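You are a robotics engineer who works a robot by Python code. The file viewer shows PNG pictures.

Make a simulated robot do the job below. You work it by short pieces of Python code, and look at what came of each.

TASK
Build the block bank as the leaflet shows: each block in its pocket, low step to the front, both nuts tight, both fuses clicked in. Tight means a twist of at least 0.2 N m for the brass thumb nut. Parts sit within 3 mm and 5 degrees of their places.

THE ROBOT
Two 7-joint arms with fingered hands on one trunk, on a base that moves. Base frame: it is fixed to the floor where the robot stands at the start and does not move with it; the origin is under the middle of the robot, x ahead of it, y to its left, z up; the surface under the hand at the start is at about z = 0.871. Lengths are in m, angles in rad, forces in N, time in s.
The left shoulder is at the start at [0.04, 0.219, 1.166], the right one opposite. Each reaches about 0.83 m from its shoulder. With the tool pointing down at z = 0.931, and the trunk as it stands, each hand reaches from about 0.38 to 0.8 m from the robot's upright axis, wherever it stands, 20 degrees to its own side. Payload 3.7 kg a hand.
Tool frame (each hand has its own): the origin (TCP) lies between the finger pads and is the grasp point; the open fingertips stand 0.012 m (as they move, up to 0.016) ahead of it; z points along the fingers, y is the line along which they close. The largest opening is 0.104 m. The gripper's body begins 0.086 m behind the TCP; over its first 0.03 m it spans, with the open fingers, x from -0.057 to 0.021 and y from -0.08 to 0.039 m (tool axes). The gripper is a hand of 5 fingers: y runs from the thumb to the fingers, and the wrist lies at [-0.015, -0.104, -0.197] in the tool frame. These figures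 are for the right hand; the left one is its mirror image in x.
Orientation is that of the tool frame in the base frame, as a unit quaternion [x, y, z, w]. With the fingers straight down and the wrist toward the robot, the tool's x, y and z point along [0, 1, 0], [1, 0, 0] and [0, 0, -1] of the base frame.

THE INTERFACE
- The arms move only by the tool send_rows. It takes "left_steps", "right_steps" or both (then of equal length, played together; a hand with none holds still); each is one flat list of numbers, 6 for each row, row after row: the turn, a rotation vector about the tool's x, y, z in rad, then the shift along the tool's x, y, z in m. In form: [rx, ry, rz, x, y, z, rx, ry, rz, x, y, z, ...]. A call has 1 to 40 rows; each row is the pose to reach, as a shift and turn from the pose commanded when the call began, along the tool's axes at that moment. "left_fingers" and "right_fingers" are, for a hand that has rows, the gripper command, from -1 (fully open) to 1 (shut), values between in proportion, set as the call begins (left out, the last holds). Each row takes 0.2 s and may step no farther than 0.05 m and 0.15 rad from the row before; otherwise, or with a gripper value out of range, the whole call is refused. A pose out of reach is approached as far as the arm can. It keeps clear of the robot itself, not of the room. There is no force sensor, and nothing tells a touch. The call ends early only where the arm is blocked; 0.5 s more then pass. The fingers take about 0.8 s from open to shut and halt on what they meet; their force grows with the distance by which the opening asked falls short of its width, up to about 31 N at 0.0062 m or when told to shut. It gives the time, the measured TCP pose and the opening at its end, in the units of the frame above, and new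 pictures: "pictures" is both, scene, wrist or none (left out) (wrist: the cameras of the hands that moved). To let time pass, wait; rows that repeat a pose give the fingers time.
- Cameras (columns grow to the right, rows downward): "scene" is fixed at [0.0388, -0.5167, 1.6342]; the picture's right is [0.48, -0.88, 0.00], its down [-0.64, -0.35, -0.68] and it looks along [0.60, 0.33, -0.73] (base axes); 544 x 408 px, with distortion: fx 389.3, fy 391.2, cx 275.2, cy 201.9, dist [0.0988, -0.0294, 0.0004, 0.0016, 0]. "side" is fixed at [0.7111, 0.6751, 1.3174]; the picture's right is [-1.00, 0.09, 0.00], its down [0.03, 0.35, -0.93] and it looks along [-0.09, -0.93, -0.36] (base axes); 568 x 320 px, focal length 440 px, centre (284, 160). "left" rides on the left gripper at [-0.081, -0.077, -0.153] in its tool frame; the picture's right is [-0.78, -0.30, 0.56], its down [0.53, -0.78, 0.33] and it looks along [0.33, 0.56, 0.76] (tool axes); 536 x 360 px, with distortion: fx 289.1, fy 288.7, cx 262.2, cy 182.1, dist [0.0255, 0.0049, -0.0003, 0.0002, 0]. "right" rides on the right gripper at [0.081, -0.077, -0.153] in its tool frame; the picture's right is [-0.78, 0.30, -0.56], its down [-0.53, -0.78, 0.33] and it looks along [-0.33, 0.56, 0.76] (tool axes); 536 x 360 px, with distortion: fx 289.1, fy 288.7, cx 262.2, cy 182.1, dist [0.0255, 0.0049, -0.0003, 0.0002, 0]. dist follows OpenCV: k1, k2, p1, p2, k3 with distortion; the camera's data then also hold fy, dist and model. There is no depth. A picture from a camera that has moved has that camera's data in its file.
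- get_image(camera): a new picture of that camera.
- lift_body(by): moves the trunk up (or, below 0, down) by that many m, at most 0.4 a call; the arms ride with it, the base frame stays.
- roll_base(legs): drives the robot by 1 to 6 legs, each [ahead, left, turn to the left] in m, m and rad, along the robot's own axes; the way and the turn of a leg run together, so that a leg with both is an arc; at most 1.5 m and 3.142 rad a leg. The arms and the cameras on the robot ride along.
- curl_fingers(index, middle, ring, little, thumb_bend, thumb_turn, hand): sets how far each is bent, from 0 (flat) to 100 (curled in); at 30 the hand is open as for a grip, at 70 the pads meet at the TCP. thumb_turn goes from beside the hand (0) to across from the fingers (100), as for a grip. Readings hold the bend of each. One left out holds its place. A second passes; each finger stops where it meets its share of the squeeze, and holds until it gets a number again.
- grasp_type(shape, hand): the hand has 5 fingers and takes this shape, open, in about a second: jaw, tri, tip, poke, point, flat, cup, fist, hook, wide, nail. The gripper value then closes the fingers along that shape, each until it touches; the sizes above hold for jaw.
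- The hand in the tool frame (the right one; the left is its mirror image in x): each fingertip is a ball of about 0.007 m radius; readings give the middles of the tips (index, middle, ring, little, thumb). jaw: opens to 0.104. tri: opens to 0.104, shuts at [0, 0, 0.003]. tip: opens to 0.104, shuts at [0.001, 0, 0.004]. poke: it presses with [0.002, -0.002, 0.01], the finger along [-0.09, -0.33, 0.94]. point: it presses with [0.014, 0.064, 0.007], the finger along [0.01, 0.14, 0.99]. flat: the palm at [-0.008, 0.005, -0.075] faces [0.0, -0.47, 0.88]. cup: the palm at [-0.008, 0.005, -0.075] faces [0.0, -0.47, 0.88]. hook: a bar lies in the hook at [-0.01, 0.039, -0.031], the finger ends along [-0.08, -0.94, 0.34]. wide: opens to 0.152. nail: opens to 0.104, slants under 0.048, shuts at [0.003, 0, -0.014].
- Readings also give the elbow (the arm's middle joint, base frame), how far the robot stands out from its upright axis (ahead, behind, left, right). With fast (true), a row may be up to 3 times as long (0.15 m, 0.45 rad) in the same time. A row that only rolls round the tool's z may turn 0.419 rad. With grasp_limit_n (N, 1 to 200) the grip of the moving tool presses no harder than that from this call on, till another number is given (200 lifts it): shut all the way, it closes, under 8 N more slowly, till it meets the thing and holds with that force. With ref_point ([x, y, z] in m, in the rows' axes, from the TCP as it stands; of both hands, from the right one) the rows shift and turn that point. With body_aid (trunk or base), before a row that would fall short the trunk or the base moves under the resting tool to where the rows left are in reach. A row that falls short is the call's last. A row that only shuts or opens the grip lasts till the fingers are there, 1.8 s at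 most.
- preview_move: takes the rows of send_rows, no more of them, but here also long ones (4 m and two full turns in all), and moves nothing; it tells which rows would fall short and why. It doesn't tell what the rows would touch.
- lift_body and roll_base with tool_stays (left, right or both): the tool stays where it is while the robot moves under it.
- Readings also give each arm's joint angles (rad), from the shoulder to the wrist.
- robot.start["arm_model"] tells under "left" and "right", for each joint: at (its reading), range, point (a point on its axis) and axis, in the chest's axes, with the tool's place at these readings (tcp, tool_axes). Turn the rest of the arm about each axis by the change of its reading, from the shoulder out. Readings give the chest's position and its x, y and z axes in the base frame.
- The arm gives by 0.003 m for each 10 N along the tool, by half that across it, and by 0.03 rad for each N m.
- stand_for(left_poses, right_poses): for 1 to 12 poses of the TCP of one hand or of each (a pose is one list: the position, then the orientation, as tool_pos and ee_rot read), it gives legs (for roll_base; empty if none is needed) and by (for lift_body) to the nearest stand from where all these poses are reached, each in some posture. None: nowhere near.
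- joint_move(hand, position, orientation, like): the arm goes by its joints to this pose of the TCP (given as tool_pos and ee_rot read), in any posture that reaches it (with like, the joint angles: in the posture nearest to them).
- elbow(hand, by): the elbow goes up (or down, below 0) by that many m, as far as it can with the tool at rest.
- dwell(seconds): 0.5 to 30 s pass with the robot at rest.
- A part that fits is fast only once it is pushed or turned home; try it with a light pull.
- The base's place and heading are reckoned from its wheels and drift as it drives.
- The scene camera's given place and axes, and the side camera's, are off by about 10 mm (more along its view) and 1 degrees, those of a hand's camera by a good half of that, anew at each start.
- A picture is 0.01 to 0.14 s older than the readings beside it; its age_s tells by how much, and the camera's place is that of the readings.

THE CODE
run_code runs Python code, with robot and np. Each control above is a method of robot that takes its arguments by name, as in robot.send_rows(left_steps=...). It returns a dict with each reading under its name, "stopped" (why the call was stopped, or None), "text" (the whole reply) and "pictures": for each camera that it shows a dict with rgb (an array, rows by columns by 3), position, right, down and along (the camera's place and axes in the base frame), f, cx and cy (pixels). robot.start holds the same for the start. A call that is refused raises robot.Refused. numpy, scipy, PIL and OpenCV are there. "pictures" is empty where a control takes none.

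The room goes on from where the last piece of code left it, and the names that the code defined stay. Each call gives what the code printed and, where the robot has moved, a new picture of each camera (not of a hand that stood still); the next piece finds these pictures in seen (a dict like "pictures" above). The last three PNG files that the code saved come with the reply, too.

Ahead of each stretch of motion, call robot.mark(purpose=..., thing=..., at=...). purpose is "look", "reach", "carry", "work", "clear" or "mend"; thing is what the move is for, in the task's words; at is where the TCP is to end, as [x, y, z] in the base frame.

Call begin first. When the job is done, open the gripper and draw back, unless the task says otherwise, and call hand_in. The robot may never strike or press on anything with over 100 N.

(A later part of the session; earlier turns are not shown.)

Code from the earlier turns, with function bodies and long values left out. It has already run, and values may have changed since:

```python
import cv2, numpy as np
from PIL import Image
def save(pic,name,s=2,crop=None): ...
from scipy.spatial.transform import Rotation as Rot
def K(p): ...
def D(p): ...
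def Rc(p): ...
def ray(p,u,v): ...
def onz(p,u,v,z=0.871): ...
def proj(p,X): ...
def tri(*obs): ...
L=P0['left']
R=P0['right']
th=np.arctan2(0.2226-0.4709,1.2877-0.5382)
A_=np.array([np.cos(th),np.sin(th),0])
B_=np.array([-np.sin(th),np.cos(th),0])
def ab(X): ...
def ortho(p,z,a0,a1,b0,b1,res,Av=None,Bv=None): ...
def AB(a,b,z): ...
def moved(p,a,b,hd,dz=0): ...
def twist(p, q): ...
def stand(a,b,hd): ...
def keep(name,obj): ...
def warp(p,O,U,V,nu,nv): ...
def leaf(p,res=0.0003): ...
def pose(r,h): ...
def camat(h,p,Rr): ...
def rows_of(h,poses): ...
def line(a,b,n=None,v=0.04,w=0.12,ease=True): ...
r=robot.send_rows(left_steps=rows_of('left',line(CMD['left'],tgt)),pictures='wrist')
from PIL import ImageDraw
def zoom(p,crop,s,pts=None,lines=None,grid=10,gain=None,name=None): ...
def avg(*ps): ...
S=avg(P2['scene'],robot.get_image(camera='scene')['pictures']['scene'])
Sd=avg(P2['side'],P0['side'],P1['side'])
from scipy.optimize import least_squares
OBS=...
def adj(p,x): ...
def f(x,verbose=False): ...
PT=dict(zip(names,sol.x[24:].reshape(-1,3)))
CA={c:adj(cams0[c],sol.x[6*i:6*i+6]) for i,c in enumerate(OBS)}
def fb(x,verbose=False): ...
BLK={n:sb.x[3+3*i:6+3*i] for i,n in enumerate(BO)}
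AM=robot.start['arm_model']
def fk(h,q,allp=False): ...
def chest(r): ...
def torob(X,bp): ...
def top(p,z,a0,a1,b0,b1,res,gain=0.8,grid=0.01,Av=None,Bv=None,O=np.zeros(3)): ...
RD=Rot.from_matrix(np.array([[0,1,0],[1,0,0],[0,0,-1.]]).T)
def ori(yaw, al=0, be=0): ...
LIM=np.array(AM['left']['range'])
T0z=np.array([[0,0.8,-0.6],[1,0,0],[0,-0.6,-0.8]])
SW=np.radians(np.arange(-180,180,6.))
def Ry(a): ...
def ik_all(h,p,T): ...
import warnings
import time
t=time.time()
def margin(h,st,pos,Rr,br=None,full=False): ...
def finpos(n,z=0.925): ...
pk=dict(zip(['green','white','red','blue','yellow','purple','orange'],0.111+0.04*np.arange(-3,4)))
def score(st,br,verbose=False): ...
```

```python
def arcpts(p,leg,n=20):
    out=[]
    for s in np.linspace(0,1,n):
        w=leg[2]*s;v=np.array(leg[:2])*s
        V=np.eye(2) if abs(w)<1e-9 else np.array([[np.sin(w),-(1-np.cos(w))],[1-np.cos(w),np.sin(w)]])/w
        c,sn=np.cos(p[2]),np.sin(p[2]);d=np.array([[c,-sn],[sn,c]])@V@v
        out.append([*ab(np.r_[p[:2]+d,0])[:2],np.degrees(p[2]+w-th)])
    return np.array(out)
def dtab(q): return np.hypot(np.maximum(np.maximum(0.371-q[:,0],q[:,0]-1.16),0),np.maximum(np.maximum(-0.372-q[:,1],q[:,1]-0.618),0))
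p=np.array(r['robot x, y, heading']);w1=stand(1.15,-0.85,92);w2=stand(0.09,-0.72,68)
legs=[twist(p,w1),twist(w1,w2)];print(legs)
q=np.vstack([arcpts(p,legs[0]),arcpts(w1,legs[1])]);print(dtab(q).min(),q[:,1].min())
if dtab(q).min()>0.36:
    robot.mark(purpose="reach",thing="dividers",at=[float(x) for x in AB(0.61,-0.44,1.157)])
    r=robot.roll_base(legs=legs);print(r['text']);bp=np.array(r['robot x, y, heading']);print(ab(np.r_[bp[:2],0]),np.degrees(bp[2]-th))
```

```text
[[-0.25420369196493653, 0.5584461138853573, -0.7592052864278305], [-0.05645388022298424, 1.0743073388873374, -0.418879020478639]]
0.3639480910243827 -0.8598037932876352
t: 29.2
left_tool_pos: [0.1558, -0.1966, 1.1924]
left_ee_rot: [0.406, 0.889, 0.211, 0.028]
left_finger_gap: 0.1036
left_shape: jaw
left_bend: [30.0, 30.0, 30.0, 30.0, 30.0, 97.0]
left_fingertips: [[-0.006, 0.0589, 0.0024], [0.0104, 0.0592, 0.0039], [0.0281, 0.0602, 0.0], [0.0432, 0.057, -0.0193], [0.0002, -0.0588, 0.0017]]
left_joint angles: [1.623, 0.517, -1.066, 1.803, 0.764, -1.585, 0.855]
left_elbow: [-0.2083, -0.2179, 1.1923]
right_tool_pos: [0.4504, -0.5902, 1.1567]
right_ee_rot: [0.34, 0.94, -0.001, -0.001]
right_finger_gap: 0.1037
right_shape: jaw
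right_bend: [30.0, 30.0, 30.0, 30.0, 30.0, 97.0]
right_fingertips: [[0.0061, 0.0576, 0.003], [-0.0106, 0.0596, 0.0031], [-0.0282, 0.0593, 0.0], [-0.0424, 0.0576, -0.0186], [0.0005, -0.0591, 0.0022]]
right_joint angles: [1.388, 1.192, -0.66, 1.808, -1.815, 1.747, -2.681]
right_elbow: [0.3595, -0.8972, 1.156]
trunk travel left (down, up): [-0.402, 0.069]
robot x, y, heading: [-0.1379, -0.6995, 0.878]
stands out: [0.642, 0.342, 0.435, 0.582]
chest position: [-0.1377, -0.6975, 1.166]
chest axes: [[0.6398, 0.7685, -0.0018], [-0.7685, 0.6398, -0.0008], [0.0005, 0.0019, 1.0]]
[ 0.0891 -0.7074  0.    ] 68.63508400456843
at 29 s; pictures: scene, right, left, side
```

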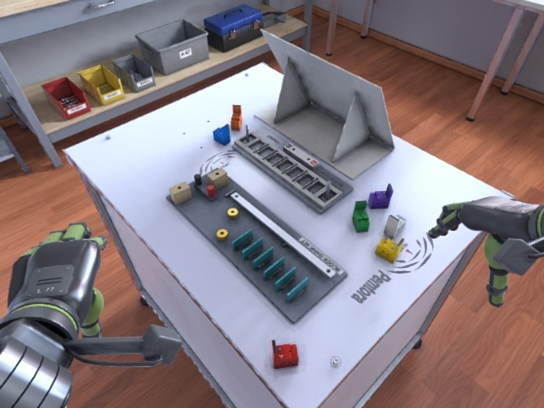

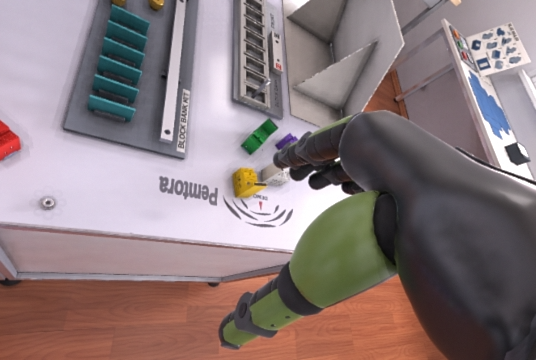

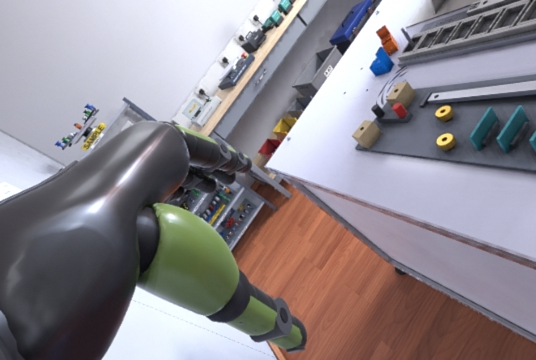

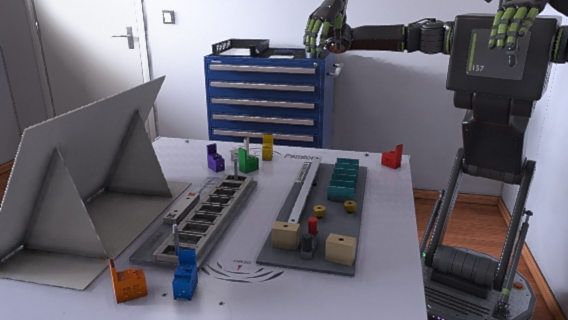

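```python
P4=dict(seen);keep('P4',P4)
allp=np.array(list(PT.values()))
zoom(P4['right'],(0,0,320,230),5,pts=proj(P4['right'],allp),name='a.png')
zoom(P4['left'],(330,0,536,180),7,pts=proj(P4['left'],allp),name='b.png')
for h in('right','left'):print({n:tuple(np.round(proj(P4[h],PT[n])[0]).tolist()) for n in PT})
```

```text
{'D1f': (157.0, 27.0), 'D1n': (120.0, 9.0), 'D2f': (154.0, 43.0), 'D2n': (115.0, 24.0), 'D6f': (140.0, 113.0), 'D6n': (94.0, 97.0), 'F1': (283.0, 64.0), 'F2': (282.0, 45.0), 'bFL': (282.0, 11.0), 'bFR': (287.0, 121.0), 'bNR': (237.0, 101.0), 'barL': (188.0, 4.0), 'barR': (172.0, 140.0), 'bolt': (53.0, 205.0), 'dot2': (218.0, -44.0), 'eb1': (196.0, -33.0), 'eb2': (145.0, -75.0), 'fb': (176.0, -56.0), 'fr': (173.0, -37.0), 'nut1': (164.0, 2.0), 'nut2': (126.0, -3.0), 'sL': (271.0, -21.0), 'sR': (273.0, 84.0), 'tFL': (207.0, -23.0), 'tFR': (188.0, 161.0), 'tNL': (128.0, -74.0), 'tNR': (69.0, 131.0)}
{'D1f': (502.0, 98.0), 'D1n': (481.0, 129.0), 'D2f': (533.0, 97.0), 'D2n': (509.0, 130.0), 'D6f': (750.0, 84.0), 'D6n': (704.0, 140.0), 'F1': (539.0, -23.0), 'F2': (500.0, -10.0), 'bFL': (437.0, 14.0), 'bFR': (704.0, -81.0), 'bNR': (640.0, 2.0), 'barL': (447.0, 88.0), 'barR': (834.0, 44.0), 'bolt': (1652.0, 258.0), 'dot2': (376.0, 82.0), 'eb1': (406.0, 82.0), 'eb2': (370.0, 121.0), 'fb': (384.0, 99.0), 'fr': (406.0, 98.0), 'nut1': (453.0, 103.0), 'nut2': (454.0, 131.0), 'sL': (414.0, 18.0), 'sR': (629.0, -61.0), 'tFL': (403.0, 83.0), 'tFR': (947.0, 8.0), 'tNL': (363.0, 141.0), 'tNR': (799.0, 190.0)}
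at 29 s; pictures: a.png, b.png
```

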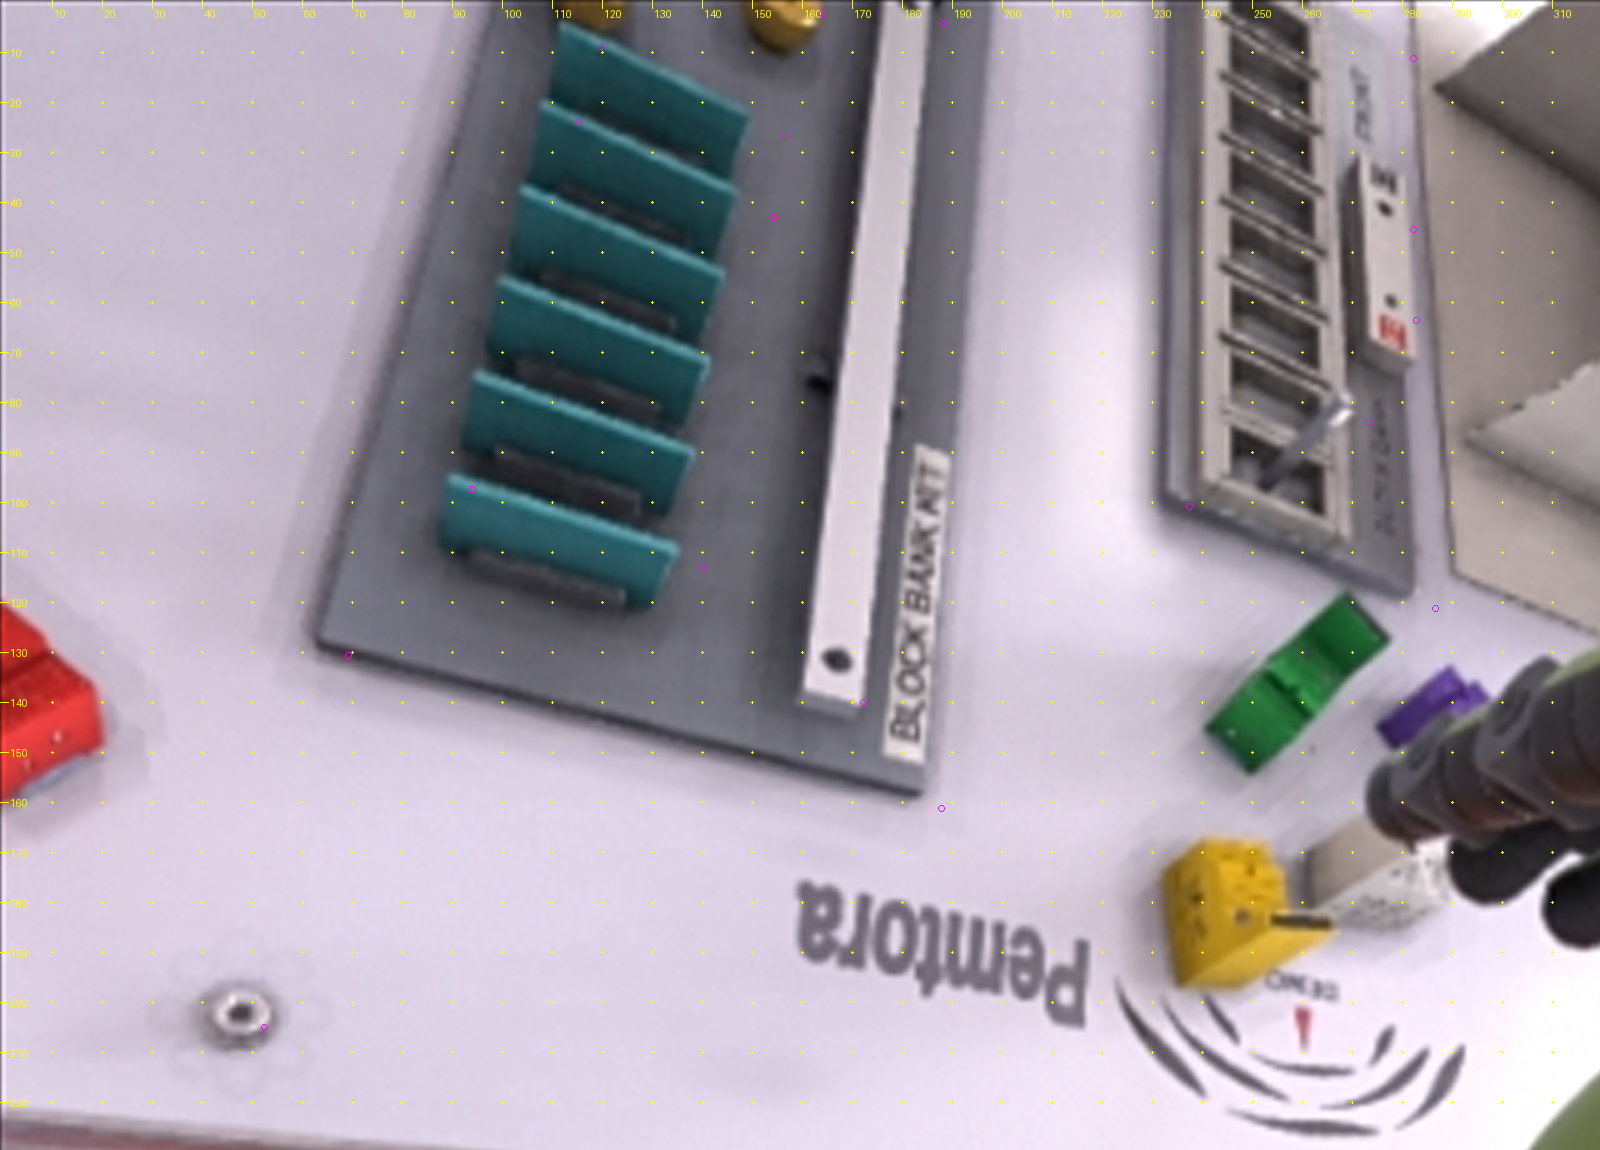

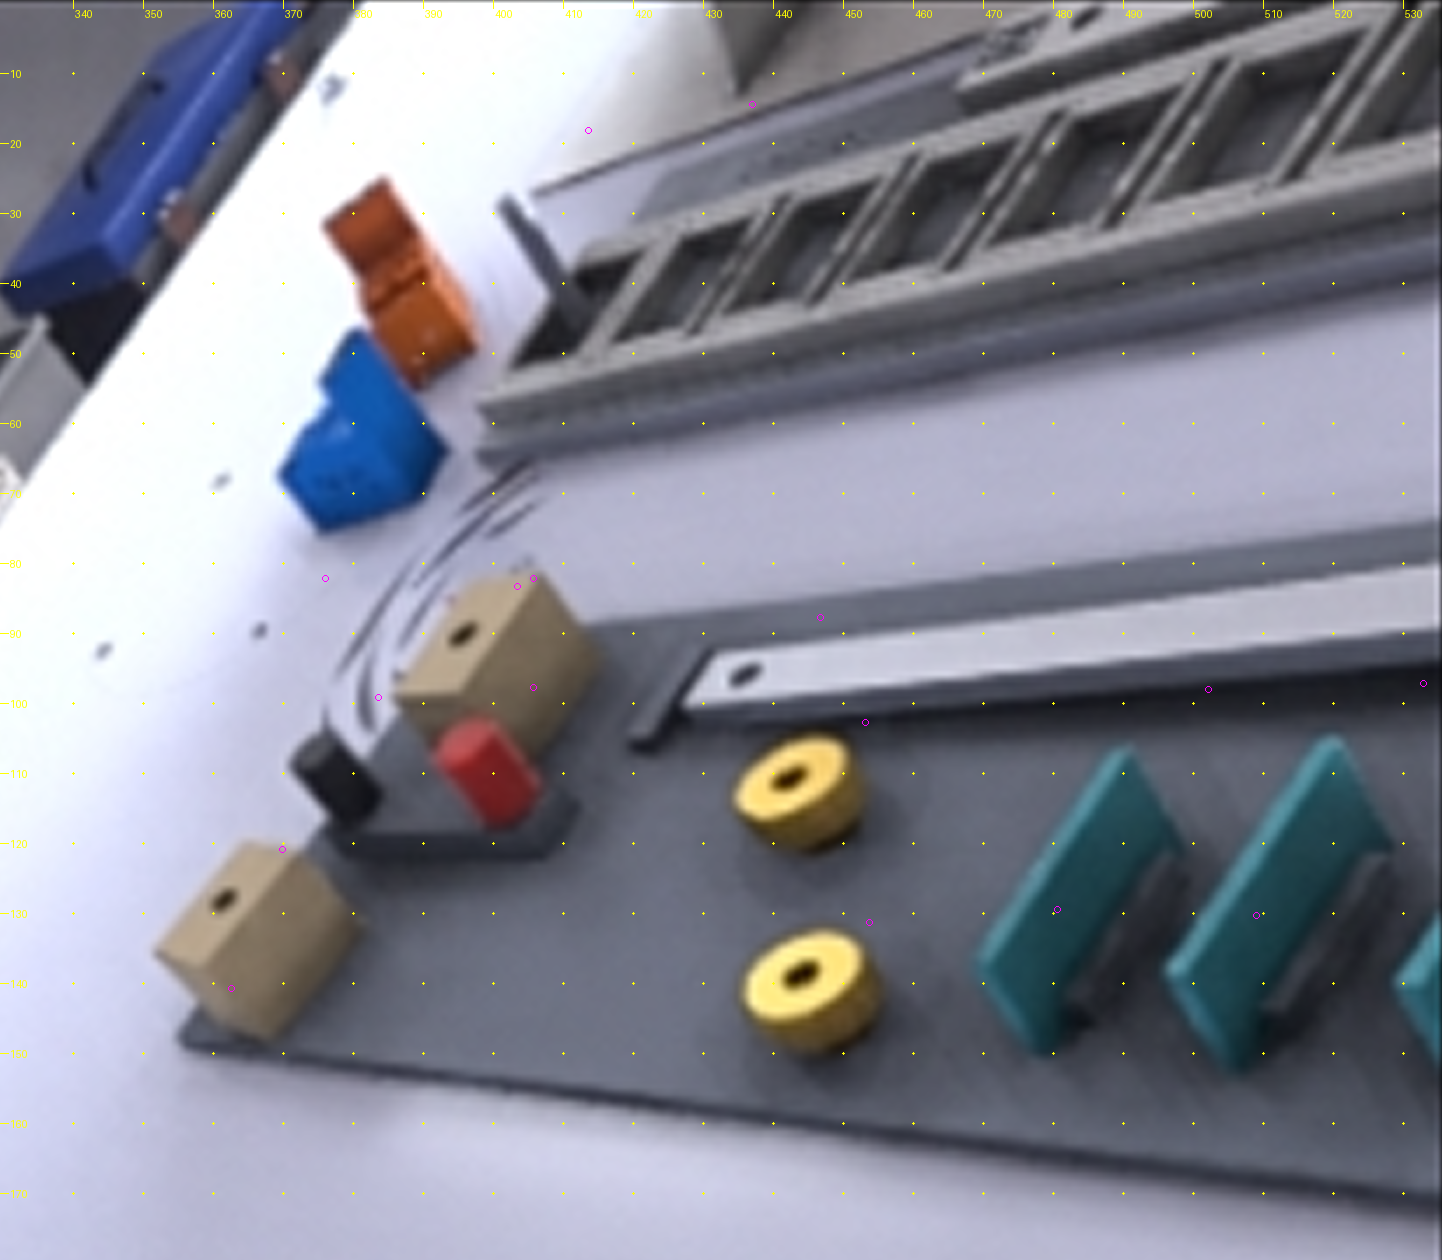

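```python
OBS['R4']=dict(D1n=(111.3,4.6),D1f=(149,22.5),D2n=(107.8,19.8),D2f=(147,37),D6n=(89.3,94.8),D6f=(135.4,109),F1=(277.7,59.6),F2=(276.4,41.2),barR=(167.0,131.4),bolt=(47.7,201.8),sR=(268.5,80.3),tNR=(63,127),tFR=(184,157.5),bFR=(282.3,117.5),bNR=(231.8,98))
OBS['L4']=dict(eb1=(395.6,90.1),eb2=(361.5,128.0),fb=(374.5,107.3),fr=(395.8,105.5),nut1=(442.3,110.7),nut2=(443.9,138.6),barL=(436,95.8),sL=(401.7,28.3),dot2=(366.6,89.5),D1f=(490,106.5),D1n=(469.7,137.3),D2f=(520,105),D2n=(496.7,138.3),tNL=(355,147.5),F2=(484.7,2))
OBS['S']['barR']=(328.0,270.4)
VIEW={'S':(S,'scene',0),'Sd':(Sd,'side',0),'L':(L,'left',0),'R':(R,'right',0),'R4':(P4['right'],'right',1),'L4':(P4['left'],'left',1)}
# world W = table frame (a,b,z).  odo[k]=(da,db,dth): W = Rz(dth)*(ab(X)-c0)+c0+(da,db)
C0=np.array([0.65,0.05,0]);RAB=Rot.from_euler('z',-th)
def toW(od,X,Rr=None):
    Rz=Rot.from_euler('z',od[2]);Y=Rz.apply(RAB.apply(X)-C0)+C0+[od[0],od[1],0]
    return Y if Rr is None else (Y,Rz*RAB*Rr)
def fromW(od,Y,Rr=None):
    Rz=Rot.from_euler('z',-od[2]);X=RAB.inv().apply(Rz.apply(np.array(Y,float)-C0-[od[0],od[1],0])+C0)
    return X if Rr is None else (X,RAB.inv()*Rz*Rr)
def camW(p,he,od,nz=None):
    M=Rot.from_matrix(Rc(p));pos=p['position']+M.apply(he[:3]);M=M*Rot.from_rotvec(he[3:6])
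    pos,M=toW(od,pos,M)
    if nz is not None: pos=pos+nz[:3];M=Rot.from_rotvec(nz[3:])*M
    q=dict(p);q['position']=pos;q['right'],q['down'],q['along']=M.as_matrix().T;return q
CN=['scene','side','left','right']
PW={n:ab(PT[n]) for n in PT}
def BA(nod,same,known,verbose=True,x0=None):
    names=sorted({n for c in OBS.values() for n in c});vs=list(OBS);nv=len(vs)
    def un(x):
        he=dict(zip(CN,x[:24].reshape(4,6)));od=np.vstack([np.zeros(3),x[24:24+3*nod].reshape(-1,3)]);nz=x[24+3*nod:24+3*nod+6*nv].reshape(-1,6);X=x[24+3*nod+6*nv:].reshape(-1,3);return he,od,nz,X
    def f(x,vb=False):
        he,od,nz,X=un(x);out=[]
        for i,c in enumerate(vs):
            p,cn,k=VIEW[c];q=camW(p,he[cn],od[k],nz[i]);ns=list(OBS[c])
            e=proj(q,X[[names.index(n) for n in ns]])-np.array([OBS[c][n] for n in ns])
            if vb:print(c,'rms %.2f'%np.sqrt((e**2).mean()),nz[i]*1000,{n:tuple(np.round(ee,1).tolist()) for n,ee in zip(ns,e) if np.linalg.norm(ee)>0.9})
            out+=list(e.ravel()/0.4)+list(nz[i][:3]/0.0005)+list(nz[i][3:]/0.0015)
        for cn in CN:
            s=(0.01,0.015) if cn in('scene','side') else (0.004,0.008);out+=list(he[cn][:3]/s[0])+list(he[cn][3:]/s[1])
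        g=lambda n:X[names.index(n)][2]
        out+=[(g(n)-z)/s for n,z,s in known]+[(g(a)-g(b))/0.0003 for a,b in same]
        return np.array(out)
    s=least_squares(f,np.r_[np.zeros(24+3*nod+6*nv),np.array([PW[n] for n in names]).ravel()],loss='soft_l1',x_scale=0.001)
    f(s.x,verbose);he,od,nz,X=un(s.x);PW.update(zip(names,X))
    return he,od,{c:camW(VIEW[c][0],he[VIEW[c][1]],od[VIEW[c][2]],nz[i]) for i,c in enumerate(vs)}
SAME=[('tNL','tNR'),('tNR','tFR'),('tFL','tNL'),('eb1','eb2'),('nut1','nut2'),('barL','barR'),('fr','fb'),('F1','F2'),('sL','sR'),('D1n','D6n'),('D1f','D6f'),('D1n','D1f'),('D2n','D1n'),('D2f','D1f'),('bFL','bFR'),('bFR','bNR')]
HE,OD,CW=BA(1,SAME,[('dot2',0.871,0.0005)])
print(HE,OD)
for n in PW:print(n,PW[n])
print('robot',toW(OD[1],np.r_[bp[:2],0]),np.degrees(bp[2]-th+OD[1][2]))
```

```text
S rms 0.33 [ 0.01    0.005  -0.0114  0.0159 -0.0182 -0.0491] {'barR': (0.1, 1.5)}
Sd rms 0.24 [ 0.0109  0.0144  0.0049  0.0591  0.0236 -0.0976] {}
L rms 0.22 [ 0.0136 -0.1114 -0.0249 -0.692  -0.2285 -0.1063] {}
R rms 0.68 [-0.0346  0.0908 -0.0176  1.3935  0.2062  0.3986] {'barR': (-1.7, -0.5), 'D6n': (2.6, -0.6)}
R4 rms 0.74 [ 0.0968 -0.0673 -0.0244 -0.35   -1.1777 -0.2304] {'barR': (0.1, 3.6), 'bNR': (0.5, -0.8)}
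L4 rms 0.24 [-0.0968  0.0673  0.0362  0.1556  0.3527  0.2492] {}
{'scene': array([0.0016, 0.    , 0.0079, 0.0024, 0.0036, 0.0035]), 'side': array([-0.0067, -0.0002, -0.0058, -0.0069,  0.0122,  0.0026]), 'left': array([-0.0002,  0.0008,  0.0005,  0.0013,  0.01  , -0.0024]), 'right': array([-0.0012,  0.0043,  0.0015,  0.0128,  0.0001, -0.001 ])} [[ 0.      0.      0.    ]
 [ 0.0142 -0.0084 -0.0278]]
D1f [ 0.5606 -0.0146  0.9145]
D1n [ 0.5029 -0.0152  0.9146]
D2f [ 0.5607 -0.0502  0.9145]
D2n [ 0.5026 -0.0502  0.9147]
D6f [ 0.5599 -0.1943  0.9144]
D6n [ 0.5012 -0.1941  0.9145]
F1 [0.8522 0.0785 0.8977]
F2 [0.8526 0.1386 0.8977]
bFL [0.8707 0.2903 0.8819]
bFR [ 0.8687 -0.0726  0.8819]
bNR [ 0.7389 -0.0719  0.8819]
barL [0.6147 0.1114 0.8906]
barR [ 0.6156 -0.2079  0.8908]
bolt [ 0.4863 -0.34    0.8759]
dot2 [0.6774 0.3564 0.871 ]
eb1 [0.6132 0.187  0.9197]
eb2 [0.5109 0.2114 0.9197]
fb [0.5688 0.2144 0.9208]
fr [0.5687 0.1563 0.921 ]
nut1 [0.5679 0.0681 0.9011]
nut2 [0.5076 0.0327 0.9011]
sL [0.7883 0.2688 0.9453]
sR [ 0.7858 -0.0516  0.9452]
tFL [0.6531 0.2454 0.8784]
tFR [ 0.6503 -0.2338  0.8784]
tNL [0.4843 0.2458 0.8784]
tNR [ 0.481  -0.2335  0.8785]
robot [ 0.0824 -0.6999  0.    ] 67.04044358352353
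at 29 s; pictures: none, as the robot has not moved
```

```python
SAME.remove(('barL','barR'));OBS['R']['D6n']=(100.5,298.3)
HE,OD,CW=BA(1,SAME,[('dot2',0.871,0.0005)])
print(HE,OD)
for n in ['barL','barR','sL','sR','D1f','D1n','D6f','D6n','tNL','tNR']:print(n,PW[n])
print('robot',toW(OD[1],np.r_[bp[:2],0]),np.degrees(bp[2]-th+OD[1][2]))
for u,v in [(1232/3,520/3),(1280/3,955/3)]:print(onz(CW['Sd'],u,v))
for u,v in [(268,167),(400,207),(530,261)]:print(onz(CW['L4'],u,v))
zoom(CW['L4'],(250,130,536,330),4,name='a.png')
# stand scores with the fin grip, no tilt
def score(st,br):
    out={}
    M=lambda pos,y,al=0,be=0:margin('right',st,pos,ori(y,al,be),br)
    for n in BLK:
        out[n]=max((round(min(M(finpos(n),np.degrees(BLK[n][2])+fl),M((0.767,pk[n],0.938),fl)),2),fl) for fl in(0,180))
    out['div']=max((round(min(M(p,y,0,be) for p in[(0.532,-0.013,0.908),(0.532,-0.193,0.908),(0.788,0.011,0.913),(0.788,0.211,0.913)])-0.002*abs(be),2),y,be) for y in(90,) for be in(0,-15,15))
    out['end']=tuple(round(M(p,0),2) for p in[(0.614,0.189,0.91),(0.511,0.214,0.91),(0.617,-0.047,0.89)])
    return out
for hd in(60,70,80):
  for b0 in(0.0,0.08,0.16):
    for zc in(1.166,1.225):
        o=score((0.075,b0,hd,zc),1);print(hd,b0,zc,' '.join('%s:%s'%(k[:4],','.join('%g'%x for x in v)) for k,v in o.items()))
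```

```text
S rms 0.24 [ 0.0101  0.0069 -0.0102  0.0063 -0.0212 -0.0493] {}
Sd rms 0.24 [ 0.0116  0.0147  0.0044  0.0554  0.0258 -0.0979] {}
L rms 0.21 [ 0.0234 -0.0893 -0.033  -0.5973 -0.2684 -0.0959] {}
R rms 0.34 [-0.0453  0.0669 -0.0018  1.2195  0.104   0.4238] {'D6n': (0.9, -0.6)}
R4 rms 0.33 [ 0.0874 -0.0439 -0.0349 -0.3862 -0.9721 -0.2493] {}
L4 rms 0.24 [-0.0874  0.0439  0.0391  0.0721  0.349   0.2229] {}
{'scene': array([ 0.0011, -0.0007,  0.008 ,  0.0019,  0.0043,  0.0029]), 'side': array([-0.0072,  0.    , -0.0058, -0.0065,  0.0124,  0.0023]), 'left': array([-0.0003,  0.0005,  0.0004,  0.0012,  0.0103, -0.0022]), 'right': array([-0.0009,  0.0041,  0.0012,  0.0122,  0.0004, -0.0013])} [[ 0.      0.      0.    ]
 [ 0.0142 -0.0084 -0.0278]]
barL [0.6151 0.1115 0.8901]
barR [ 0.6121 -0.2093  0.9034]
sL [0.7886 0.2687 0.9454]
sR [ 0.7861 -0.0518  0.9453]
D1f [ 0.5608 -0.0148  0.9148]
D1n [ 0.5031 -0.0153  0.9149]
D6f [ 0.5601 -0.1945  0.9147]
D6n [ 0.5015 -0.1942  0.9148]
tNL [0.4845 0.2457 0.8787]
tNR [ 0.4811 -0.2337  0.8788]
robot [ 0.0825 -0.6999  0.    ] 67.04243741928593
[ 0.3679 -0.2333  0.871 ]
[0.3726 0.3235 0.871 ]
[0.3741 0.5906 0.871 ]
[0.3806 0.0561 0.871 ]
[ 0.3654 -0.1299  0.871 ]
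60 0.0 1.166 oran:-1,180 blue:0.46,0 gree:0.53,0 purp:-1,180 yell:0.24,0 whit:0.64,0 red:-0.29,0 div:0.17,90,0 end:0.43,0.29,0.06
60 0.0 1.225 oran:-1,180 blue:0.38,0 gree:0.52,0 purp:-1,180 yell:0.1,0 whit:0.64,0 red:-0.19,0 div:0.24,90,0 end:0.48,0.36,0.13
60 0.08 1.166 oran:-1,180 blue:0.64,0 gree:0.57,0 purp:-1,180 yell:-1,180 whit:0.59,0 red:0.1,180 div:0.39,90,15 end:0.23,0.04,0.09
60 0.08 1.225 oran:-1,180 blue:0.64,0 gree:0.5,0 purp:-1,180 yell:-1,180 whit:0.59,0 red:0.14,180 div:0.32,90,0 end:0.29,0.12,0.18
60 0.16 1.166 oran:-1,180 blue:0.59,0 gree:0.44,0 purp:0.05,180 yell:0.1,180 whit:0.61,0 red:0.26,0 div:0.4,90,0 end:0.09,-0.17,0.2
60 0.16 1.225 oran:-1,180 blue:0.59,0 gree:0.35,0 purp:0.01,180 yell:0.14,180 whit:0.59,0 red:0.32,0 div:0.47,90,0 end:0.16,-0.07,0.29
70 0.0 1.166 oran:-1,180 blue:0.65,0 gree:0.55,0 purp:-1,180 yell:-0.04,0 whit:0.56,0 red:0.12,180 div:0.32,90,15 end:0.3,0.16,0.03
70 0.0 1.225 oran:-1,180 blue:0.64,0 gree:0.57,0 purp:-1,180 yell:-1,180 whit:0.59,0 red:0.17,180 div:0.28,90,15 end:0.37,0.22,0.12
70 0.08 1.166 oran:-1,180 blue:0.56,0 gree:0.57,0 purp:0.07,180 yell:0.12,180 whit:0.55,0 red:0.24,180 div:0.31,90,15 end:0.12,-0.08,0.1
70 0.08 1.225 oran:-1,180 blue:0.59,0 gree:0.55,0 purp:-0.01,180 yell:0.17,180 whit:0.57,0 red:0.21,180 div:0.35,90,0 end:0.19,0,0.19
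70 0.16 1.166 oran:0.12,180 blue:0.55,0 gree:0.44,0 purp:0.21,180 yell:0.24,180 whit:0.61,0 red:0.31,0 div:0.09,90,15 end:0.01,-0.27,0.25
70 0.16 1.225 oran:0.17,180 blue:0.57,0 gree:0.35,0 purp:0.18,180 yell:0.21,180 whit:0.62,0 red:0.42,0 div:0.19,90,0 end:0.09,-0.16,0.33
80 0.0 1.166 oran:-1,180 blue:0.58,0 gree:0.54,0 purp:-1,180 yell:0.09,180 whit:0.53,0 red:0.24,180 div:0.28,90,15 end:0.2,0.03,0.04
80 0.0 1.225 oran:-1,180 blue:0.62,0 gree:0.56,0 purp:-1,180 yell:0.08,180 whit:0.56,0 red:0.25,180 div:0.36,90,15 end:0.27,0.11,0.13
80 0.08 1.166 oran:0.09,180 blue:0.53,0 gree:0.58,0 purp:0.2,180 yell:0.24,180 whit:0.55,0 red:0.27,180 div:0.06,90,0 end:0.05,-0.19,0.16
80 0.08 1.225 oran:0.08,180 blue:0.56,0 gree:0.51,0 purp:0.18,180 yell:0.25,180 whit:0.33,0 red:0.33,180 div:0.23,90,15 end:0.12,-0.09,0.24
80 0.16 1.166 oran:0.24,180 blue:0.55,0 gree:0.33,0 purp:0.26,180 yell:0.24,180 whit:0.47,0 red:0.41,0 div:0.13,90,0 end:-0.02,-0.33,0.34
80 0.16 1.225 oran:0.25,180 blue:0.59,0 gree:0.23,0 purp:0.32,180 yell:0.33,180 whit:0.39,0 red:0.47,0 div:0.27,90,0 end:0.06,-0.21,0.42
at 29 s; pictures: a.png
```

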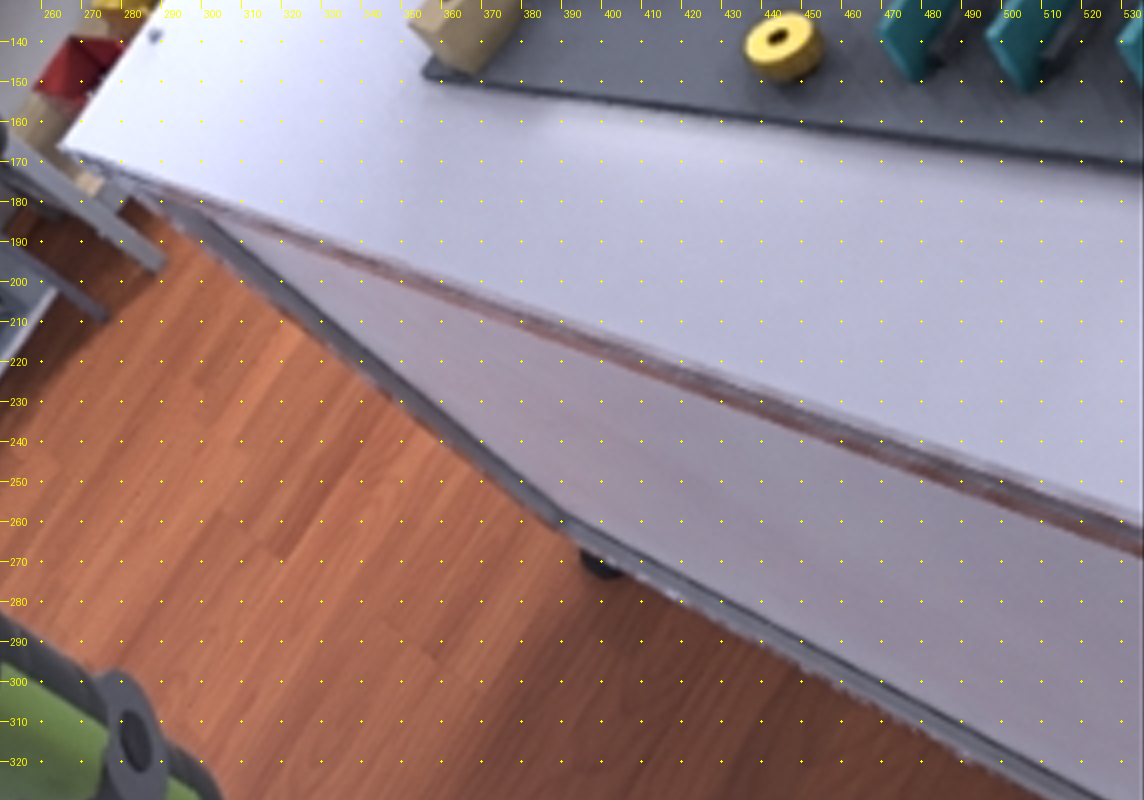

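```python
p=np.array([0.0825,-0.70,np.radians(67.04)]);w1=np.array([0.062,0.14,np.radians(67.0)])
legs=[twist(p,w1)];print(legs)
robot.mark(purpose="reach",thing="dividers",at=[float(x) for x in AB(0.6,0.41,1.157)])
r=robot.roll_base(legs=legs);print(r['text']);bp=np.array(r['robot x, y, heading']);print('robot',toW(OD[1],np.r_[bp[:2],0]),np.degrees(bp[2]-th+OD[1][2]))
```

```text
[[0.7653352130316039, 0.3468173732230636, -0.0006981317007976884]]
t: 34.1
left_tool_pos: [0.3807, 0.5852, 1.1933]
left_ee_rot: [0.415, 0.885, 0.21, 0.029]
left_finger_gap: 0.1036
left_shape: jaw
left_bend: [30.0, 30.0, 30.0, 30.0, 30.0, 97.0]
left_fingertips: [[-0.006, 0.0589, 0.0024], [0.0104, 0.0592, 0.0039], [0.0281, 0.0602, 0.0], [0.0432, 0.057, -0.0193], [0.0002, -0.0588, 0.0017]]
left_joint angles: [1.623, 0.517, -1.066, 1.805, 0.764, -1.587, 0.855]
left_elbow: [0.0166, 0.5719, 1.1886]
right_tool_pos: [0.6674, 0.1859, 1.1559]
right_ee_rot: [0.352, 0.936, 0.001, -0.001]
right_finger_gap: 0.1037
right_shape: jaw
right_bend: [30.0, 30.0, 30.0, 30.0, 30.0, 97.0]
right_fingertips: [[0.0061, 0.0576, 0.003], [-0.0106, 0.0596, 0.0031], [-0.0282, 0.0593, 0.0], [-0.0424, 0.0576, -0.0186], [0.0005, -0.0591, 0.0022]]
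right_joint angles: [1.388, 1.194, -0.658, 1.808, -1.815, 1.747, -2.679]
right_elbow: [0.5724, -0.1138, 1.1577]
trunk travel left (down, up): [-0.402, 0.069]
robot x, y, heading: [0.0746, 0.0914, 0.855]
stands out: [0.642, 0.342, 0.432, 0.585]
chest position: [0.0766, 0.0913, 1.1648]
chest axes: [[0.6565, 0.7544, -0.0013], [-0.7544, 0.6565, 0.0017], [0.0022, -0.0001, 1.0]]
robot [0.0582 0.1187 0.    ] 65.72463449048503
at 34 s; pictures: scene, right, left, side
```

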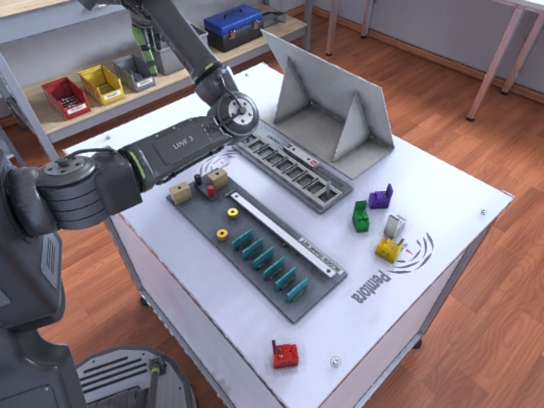

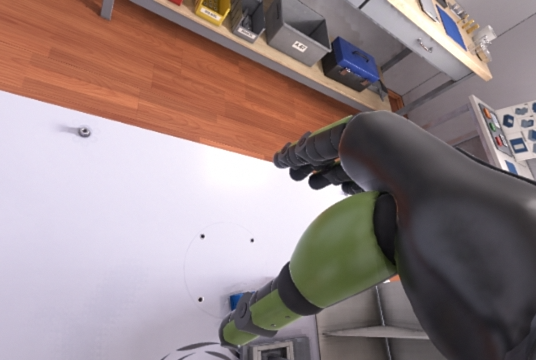

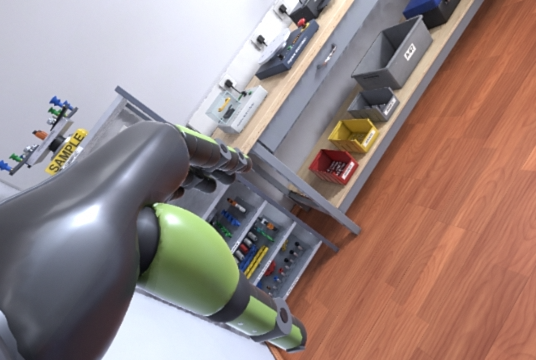

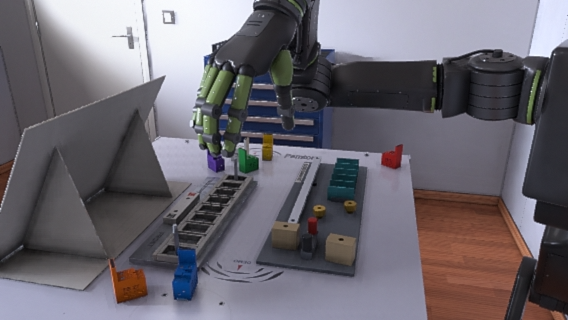

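```python
P5=dict(seen);keep('P5',P5)
def blob(p,u,v,rad=4,dark=True):
    im=p['rgb'].astype(float).mean(2);u0,v0=u,v
    for it in range(4):
        x0,y0=int(round(u)),int(round(v));R_=int(rad+2)
        yy,xx=np.mgrid[y0-R_:y0+R_+1,x0-R_:x0+R_+1];w=im[yy,xx];rr=np.hypot(xx-u,yy-v)
        bg=np.median(w[(rr>rad)&(rr<rad+2)]);d=(bg-w) if dark else (w-bg)
        d=np.clip(d-0.25*d[rr<rad].max(),0,None)*(rr<rad);u,v=(d*xx).sum()/d.sum(),(d*yy).sum()/d.sum()
    return (round(float(u),2),round(float(v),2))
R5=P5['right']
OBS['R5']=dict(dot2=blob(R5,200,299),dot1=blob(R5,252,240),dot3=blob(R5,202,236),bolt2=(84.3,130.7))
OBS['S'].update(dot1=blob(S,208,121,2.5),dot3=blob(S,184,133.5,2.5),dot2=blob(S,201.3,147.5,2.5),bolt2=(107.7,137))
OBS['L'].update(dot3=blob(L,222.3,201.7,3),dot2=blob(L,263.3,189.7,3),bolt2=(163,310))
OBS['L4'].update(dot1=(361.2,68.2),dot3=(344.3,92.4),bolt2=(288.5,138.3))
OBS['Sd'].update(dot1=(164.1,294.5))
VIEW['R5']=(R5,'right',2)
for n in('dot1','dot3','bolt2'):PW[n]=onz(CW['S'],*OBS['S'][n])
KNOWN=[('dot2',0.871,0.0005)];SAME+=[('dot1','dot2'),('dot3','dot2')]
HE,OD,CW=BA(2,SAME,KNOWN);print(HE,OD)
print('robot',toW(OD[2],np.r_[bp[:2],0]),np.degrees(bp[2]-th+OD[2][2]))
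zoom(R5,(140,210,340,360),6,name='a.png',pts=proj(CW['R5'],np.array(list(PW.values()))))
```

```text
S rms 0.30 [ 0.0034 -0.0047 -0.0033 -0.0028 -0.0048 -0.0722] {'dot1': (0.0, 1.4)}
Sd rms 4.98 [ 0.0144  0.0256  0.0027  0.0689  0.0442 -0.1057] {'dot2': (3.9, -5.5), 'dot1': (-16.6, 28.6)}
L rms 0.19 [ 0.1452 -0.0352 -0.1147 -0.9745 -0.2488  0.0658] {}
R rms 0.35 [-0.1656  0.0142  0.1058  0.857   0.2532  0.6325] {'D6n': (1.0, -0.5)}
R4 rms 0.32 [ 0.1577  0.0743  0.0476  0.2495 -1.6096 -0.5319] {}
L4 rms 0.26 [-0.1577 -0.0743  0.0282  0.3562  0.592   0.0745] {}
R5 rms 2.11 [ 0.     -0.     -0.2114 -0.3252  0.4413  0.    ] {'dot1': (-2.2, 5.5)}
{'scene': array([0.0023, 0.0012, 0.0006, 0.0001, 0.0057, 0.0052]), 'side': array([-0.0129,  0.0021, -0.0161, -0.009 ,  0.0157,  0.0012]), 'left': array([ 0.0006,  0.0016,  0.0028,  0.0039,  0.0109, -0.0007]), 'right': array([ 0.0004,  0.0069,  0.0032,  0.0106, -0.0006,  0.002 ])} [[ 0.      0.      0.    ]
 [ 0.0112 -0.0136 -0.0273]
 [ 0.0097  0.0003 -0.0396]]
robot [0.0546 0.1345 0.    ] 65.05105278387703
at 34 s; pictures: a.png
```

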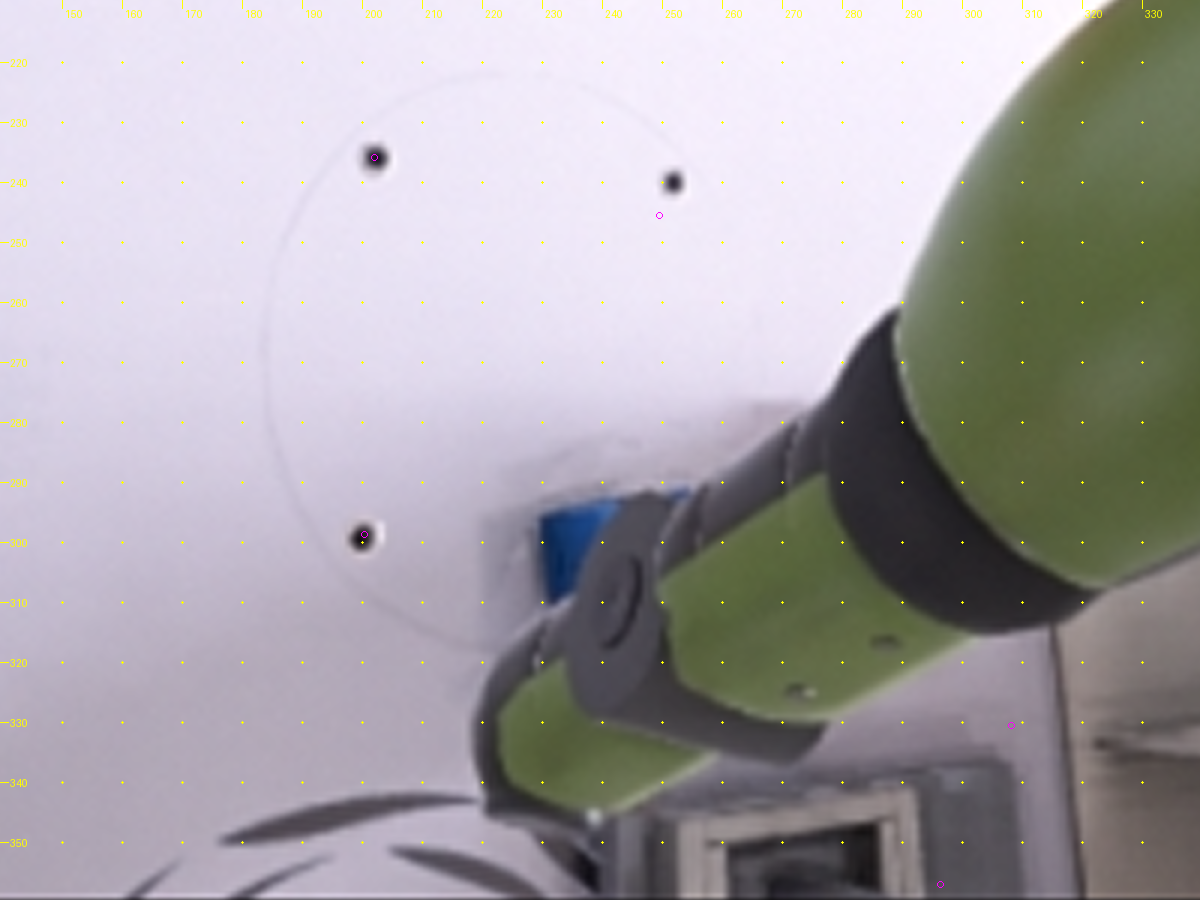

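```python
del OBS['Sd']['dot1']
HE,OD,CW=BA(2,SAME,KNOWN);print(HE,OD)
rb=toW(OD[2],np.r_[bp[:2],0]);hd=np.degrees(bp[2]-th+OD[2][2]);print('robot',rb,hd)
for n in ['barL','barR','sL','sR','D1f','D1n','D6f','D6n','tNL','tNR','F1','F2']:print(n,PW[n])
od=OD[2]
def follow(st,path,q0,h='right'):
    """greedy: for each pose the best-margin solution in the same wrist branch"""
    out=[]
    for pos,Rr in path:
        m,q,E=margin(h,st,pos,Rr,np.sign(q0[5]),True);out.append((round(m,2),None if q is None else np.round(q,2),None if E is None else np.round(E,2)))
    return out
for zc in(1.166,1.225):
  st=(rb[0],rb[1],hd,zc)
  for br in(1,-1):
    print(zc,br)
    for nm,pos,Rr in[('D1',(0.532,-0.015,0.908),ori(90)),('D6',(0.532,-0.195,0.908),ori(90)),('D1up',(0.532,-0.015,0.98),ori(90)),('s1',(0.787,0.008,0.913),ori(90)),('s6',(0.787,0.208,0.913),ori(90)),
        ('D1-',(0.532,-0.015,0.908),ori(-90)),('D6-',(0.532,-0.195,0.908),ori(-90)),('s1-',(0.787,0.008,0.913),ori(-90)),('s6-',(0.787,0.208,0.913),ori(-90)),('blk0',(0.767,0.108,0.94),ori(0))]:
        m,q,E=margin('right',st,pos,Rr,br,True);print('  ',nm,round(m,2),q,E)
```

```text
S rms 0.25 [ 0.0127  0.0041 -0.0087  0.0142 -0.0125 -0.0423] {}
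Sd rms 0.23 [ 0.0121  0.0182  0.0038  0.056   0.0218 -0.0999] {}
L rms 0.19 [ 0.0649 -0.059  -0.0787 -0.4747 -0.1584 -0.2015] {}
R rms 0.35 [-0.0907  0.0364  0.1206  1.215   0.1133  0.6506] {'D6n': (1.0, -0.5)}
R4 rms 0.34 [ 0.1023  0.0132  0.0004 -0.1152 -1.195  -0.4585] {'D2f': (0.1, 0.9), 'bNR': (0.6, -0.8)}
L4 rms 0.22 [-0.1023 -0.0132  0.0689  0.0615  0.213   0.2514] {}
R5 rms 0.10 [-0.     -0.     -0.1677 -0.2406  0.1483 -0.    ] {}
{'scene': array([ 0.0027, -0.0011,  0.007 ,  0.0019,  0.0029,  0.0032]), 'side': array([-0.0082,  0.0007, -0.0078, -0.0065,  0.0125,  0.0028]), 'left': array([-0.0007, -0.0001,  0.0005,  0.0009,  0.0089, -0.0008]), 'right': array([-0.0007,  0.004 ,  0.002 ,  0.013 , -0.0003, -0.0008])} [[ 0.      0.      0.    ]
 [ 0.0144 -0.0095 -0.0272]
 [ 0.015   0.0015 -0.031 ]]
robot [0.0592 0.1305 0.    ] 65.53899808966182
barL [0.6159 0.1124 0.8894]
barR [ 0.613  -0.2091  0.9025]
sL [0.7898 0.2699 0.9449]
sR [ 0.7871 -0.0513  0.9448]
D1f [ 0.5615 -0.0143  0.914 ]
D1n [ 0.5037 -0.0148  0.9142]
D6f [ 0.5608 -0.1943  0.914 ]
D6n [ 0.5021 -0.1941  0.9141]
tNL [0.485  0.2472 0.878 ]
tNR [ 0.4817 -0.2337  0.878 ]
F1 [0.8536 0.0792 0.8972]
F2 [0.854  0.1394 0.8971]
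1.166 1
   D1 0.42 [ 2.1837  0.8442  1.6198  2.0885  1.3466  1.5678 -0.1332] [ 0.1979 -0.4674  0.1123]
   D6 0.3 [-0.2825  1.8786 -2.2693  1.5302  1.1354  1.6769 -0.0927] [ 0.0477 -0.5239  0.0823]
   D1up 0.4 [ 2.4156  0.6882  1.3774  2.1096  1.1531  1.5869 -0.0115] [ 0.1887 -0.4337  0.1768]
   s1 0.66 [ 0.2285  1.8996 -1.3713  0.9621  0.2071  1.1826  1.1599] [ 0.0222 -0.5235  0.083 ]
   s6 0.85 [ 0.1754  1.6953 -0.5912  1.1527 -0.6352  0.9422  1.8956] [ 0.0487 -0.5331  0.0313]
   D1- 0.09 [ 2.7709  0.5993  2.1741  2.4241 -1.477   0.6454 -0.0415] [ 0.1393 -0.4096  0.2317]
   D6- 0.27 [1.7904 0.7355 1.7595 2.2441 1.9358 0.5988 2.6932] [ 0.2547 -0.4445  0.0452]
   s1- 0.83 [ 1.5402  0.4343  1.7341  1.334   0.9795  1.0824 -2.0057] [ 0.3163 -0.3685 -0.0113]
   s6- 0.65 [ 1.6226  0.2503  1.8838  0.9874  0.6822  1.3435 -1.4698] [ 0.3396 -0.3142  0.01  ]
   blk0 0.63 [1.7708 0.2371 1.7824 1.8833 2.0936 0.9554 1.9103] [ 0.3356 -0.3107  0.0567]
1.166 -1
   D1 0.17 [ 0.1783  2.3911 -1.8291  2.0885 -2.4205 -0.8366 -2.8262] [-0.0065 -0.4475  0.2148]
   D6 0.18 [ 0.5492  2.2866 -2.3777  1.5302 -2.6546 -1.2411 -2.8269] [-0.0782 -0.4655  0.1615]
   D1up 0.04 [ 2.8472  0.6139  1.3444  2.1096 -2.2026 -1.2606 -2.9636] [ 0.1049 -0.4157  0.239 ]
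   s1 0.62 [ 1.8294  1.9303 -1.8585  0.9621  2.165  -1.3859 -1.4707] [-0.0517 -0.5207 -0.0289]
   s6 0.78 [-0.328   1.36    0.4585  1.1527  1.874  -1.2295 -1.0162] [ 0.0357 -0.529  -0.0599]
   D1- 0.09 [ 1.1846 -0.0902  1.6299  2.4241 -1.5004 -1.2053  0.4256] [ 0.331  -0.2085 -0.1202]
   D6- 0.27 [ 1.1152  0.5987  1.8678  2.2441 -1.1593 -1.1428 -0.163 ] [ 0.2602 -0.4117 -0.1152]
   s1- 0.81 [ 1.4042  0.421   1.6221  1.334  -1.9719 -1.2005  1.0657] [ 0.3144 -0.365  -0.0471]
   s6- 0.59 [ 1.5271  0.2285  1.7199  0.9874 -2.2627 -1.416   1.5974] [ 0.3412 -0.3083 -0.0158]
   blk0 0.63 [ 1.7708  0.2371  1.7824  1.8833 -1.048  -0.9554 -1.2313] [ 0.3356 -0.3107  0.0567]
1.225 1
   D1 0.49 [ 2.0335  0.9536  1.8468  2.0273  1.4656  1.4972 -0.1841] [ 0.1899 -0.4868  0.0705]
   D6 0.35 [-0.2684  1.7544 -2.218   1.4717  1.2047  1.5966 -0.103 ] [ 0.0369 -0.5318  0.0444]
   D1up 0.42 [ 2.2097  0.8189  1.5751  2.0968  1.3195  1.5851 -0.1194] [ 0.1994 -0.4624  0.1208]
   s1 0.59 [-0.4716  1.8192 -1.0864  0.886   0.6551  1.2145  0.9255] [ 0.0732 -0.5288  0.0504]
   s6 0.79 [-0.3345  1.5351 -0.0419  1.0878 -0.7654  0.9213  1.874 ] [ 0.0522 -0.534  -0.0176]
   D1- 0.16 [ 2.578   0.7892  2.2983  2.35   -1.6982  0.6482  0.235 ] [ 0.1622 -0.4527  0.1732]
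   D6- 0.33 [1.6384 0.788  2.0139 2.1784 2.1691 0.5482 2.6059] [ 0.2481 -0.4547  0.0062]
   s1- 0.83 [ 1.3017  0.4269  1.7307  1.2752  1.2102  1.1344 -1.9969] [ 0.3067 -0.3664 -0.0771]
   s6- 0.61 [ 1.4243  0.2569  1.7902  0.9132  0.9136  1.3623 -1.4643] [ 0.3351 -0.3166 -0.0478]
   blk0 0.62 [ 0.8535  1.9335 -1.4048  1.8457 -2.2435  0.8272 -1.6041] [-0.0314 -0.5206  0.0648]
1.225 -1
   D1 0.25 [ 0.5182  2.2694 -1.9726  2.0273 -2.6089 -0.6285 -2.7248] [-0.0635 -0.4718  0.1615]
   D6 0.14 [-1.0139  0.3056  1.6282  1.4717  1.6601 -1.8647 -1.7021] [-0.2148 -0.3316 -0.1551]
   D1up 0.22 [-0.9276  0.3484  1.5676  2.0968  1.7362 -1.7615 -1.0241] [-0.1956 -0.3442 -0.1742]
   s1 0.48 [-0.6691  1.1099  1.0259  0.886   1.7485 -1.5036 -1.4882] [-0.0325 -0.5087 -0.1045]
   s6 0.79 [-0.2574  1.3793  0.1543  1.0878  2.0443 -1.0564 -1.1475] [ 0.0418 -0.529  -0.06  ]
   D1- 0.16 [ 0.9151 -0.1698  1.6751  2.35   -1.3026 -1.3254  0.5856] [ 0.2863 -0.1832 -0.1937]
   D6- 0.33 [ 0.8512  0.4558  2.0389  2.1784 -0.9913 -1.2026  0.0096] [ 0.2395 -0.3728 -0.1887]
   s1- 0.83 [ 1.3017  0.4269  1.7307  1.2752 -1.9314 -1.1344  1.1447] [ 0.3067 -0.3664 -0.0771]
   s6- 0.61 [ 1.4243  0.2569  1.7902  0.9132 -2.228  -1.3623  1.6773] [ 0.3351 -0.3166 -0.0478]
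   blk0 0.65 [ 1.5858  0.2472  1.8708  1.8457 -0.8645 -0.9718 -1.2435] [ 0.34   -0.3133 -0.0009]
at 34 s; pictures: none, as the robot has not moved
```

```python
CMD={h:pose(r,h) for h in('left','right')}
def B(pos,Rr): return fromW(od,pos,Rr)
def prev(seq,h='right'):
    pv=robot.preview_move(**{h+'_steps':rows_of(h,[B(*s) for s in seq])});return pv['text']
print(toW(od,*CMD['right'])[0])
print(prev([((0.6,0.15,1.05),ori(80)),((0.532,-0.015,0.98),ori(90)),((0.532,-0.015,0.908),ori(90)),((0.532,-0.015,0.96),ori(90)),((0.787,0.208,0.96),ori(90)),((0.787,0.208,0.913),ori(90)),((0.787,0.208,0.96),ori(90)),((0.532,-0.195,0.96),ori(90)),((0.532,-0.195,0.908),ori(90)),((0.532,-0.195,0.96),ori(90)),((0.787,0.008,0.96),ori(90)),((0.787,0.008,0.913),ori(90))]))
print(prev([((0.7,0.15,1.05),ori(80)),((0.787,0.008,0.96),ori(90)),((0.532,-0.195,0.96),ori(90)),((0.532,-0.195,0.908),ori(90)),((0.532,-0.015,0.908),ori(90))]))
print(robot.stand_for(right_poses=[[*map(float,B(p_,R_)[0]),*map(float,B(p_,R_)[1].as_quat())] for p_,R_ in[((0.532,-0.015,0.908),ori(90)),((0.787,0.208,0.913),ori(90))]]))
```

```text
[0.6005 0.39   1.1559]
right hand would fall short: row 1, 2, 3, 4, 5, 6, 7, 8, 9, 10, 11, 12 (row 1: joint 7 at its end (1 is at the shoulder); short by 0.108 m and 0.105 rad; another posture of the arm reaches the last pose; with body_aid the robot looks for a place from which the rows are in reach)
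right fingertips at the last pose, as now bent (base frame): [[0.748, -0.175, 0.913], [0.765, -0.179, 0.912], [0.781, -0.184, 0.916], [0.795, -0.19, 0.935], [0.721, -0.289, 0.915]]
right hand would fall short: row 1, 2, 3, 4, 5 (row 1: joint 7 at its end (1 is at the shoulder); short by 0.16 m and 0.14 rad; another posture of the arm reaches the last pose; with body_aid the robot looks for a place from which the rows are in reach)
right fingertips at the last pose, as now bent (base frame): [[0.497, -0.126, 0.908], [0.513, -0.129, 0.907], [0.53, -0.134, 0.911], [0.544, -0.14, 0.93], [0.47, -0.239, 0.909]]
{'stopped': None, 'text': 'legs: [[0.075, 0.0, 0.0]]\nby: 0.0', 'legs': [[0.075, 0.0, 0.0]], 'by': 0.0, 'pictures': {}}
at 34 s; pictures: scene, side
```

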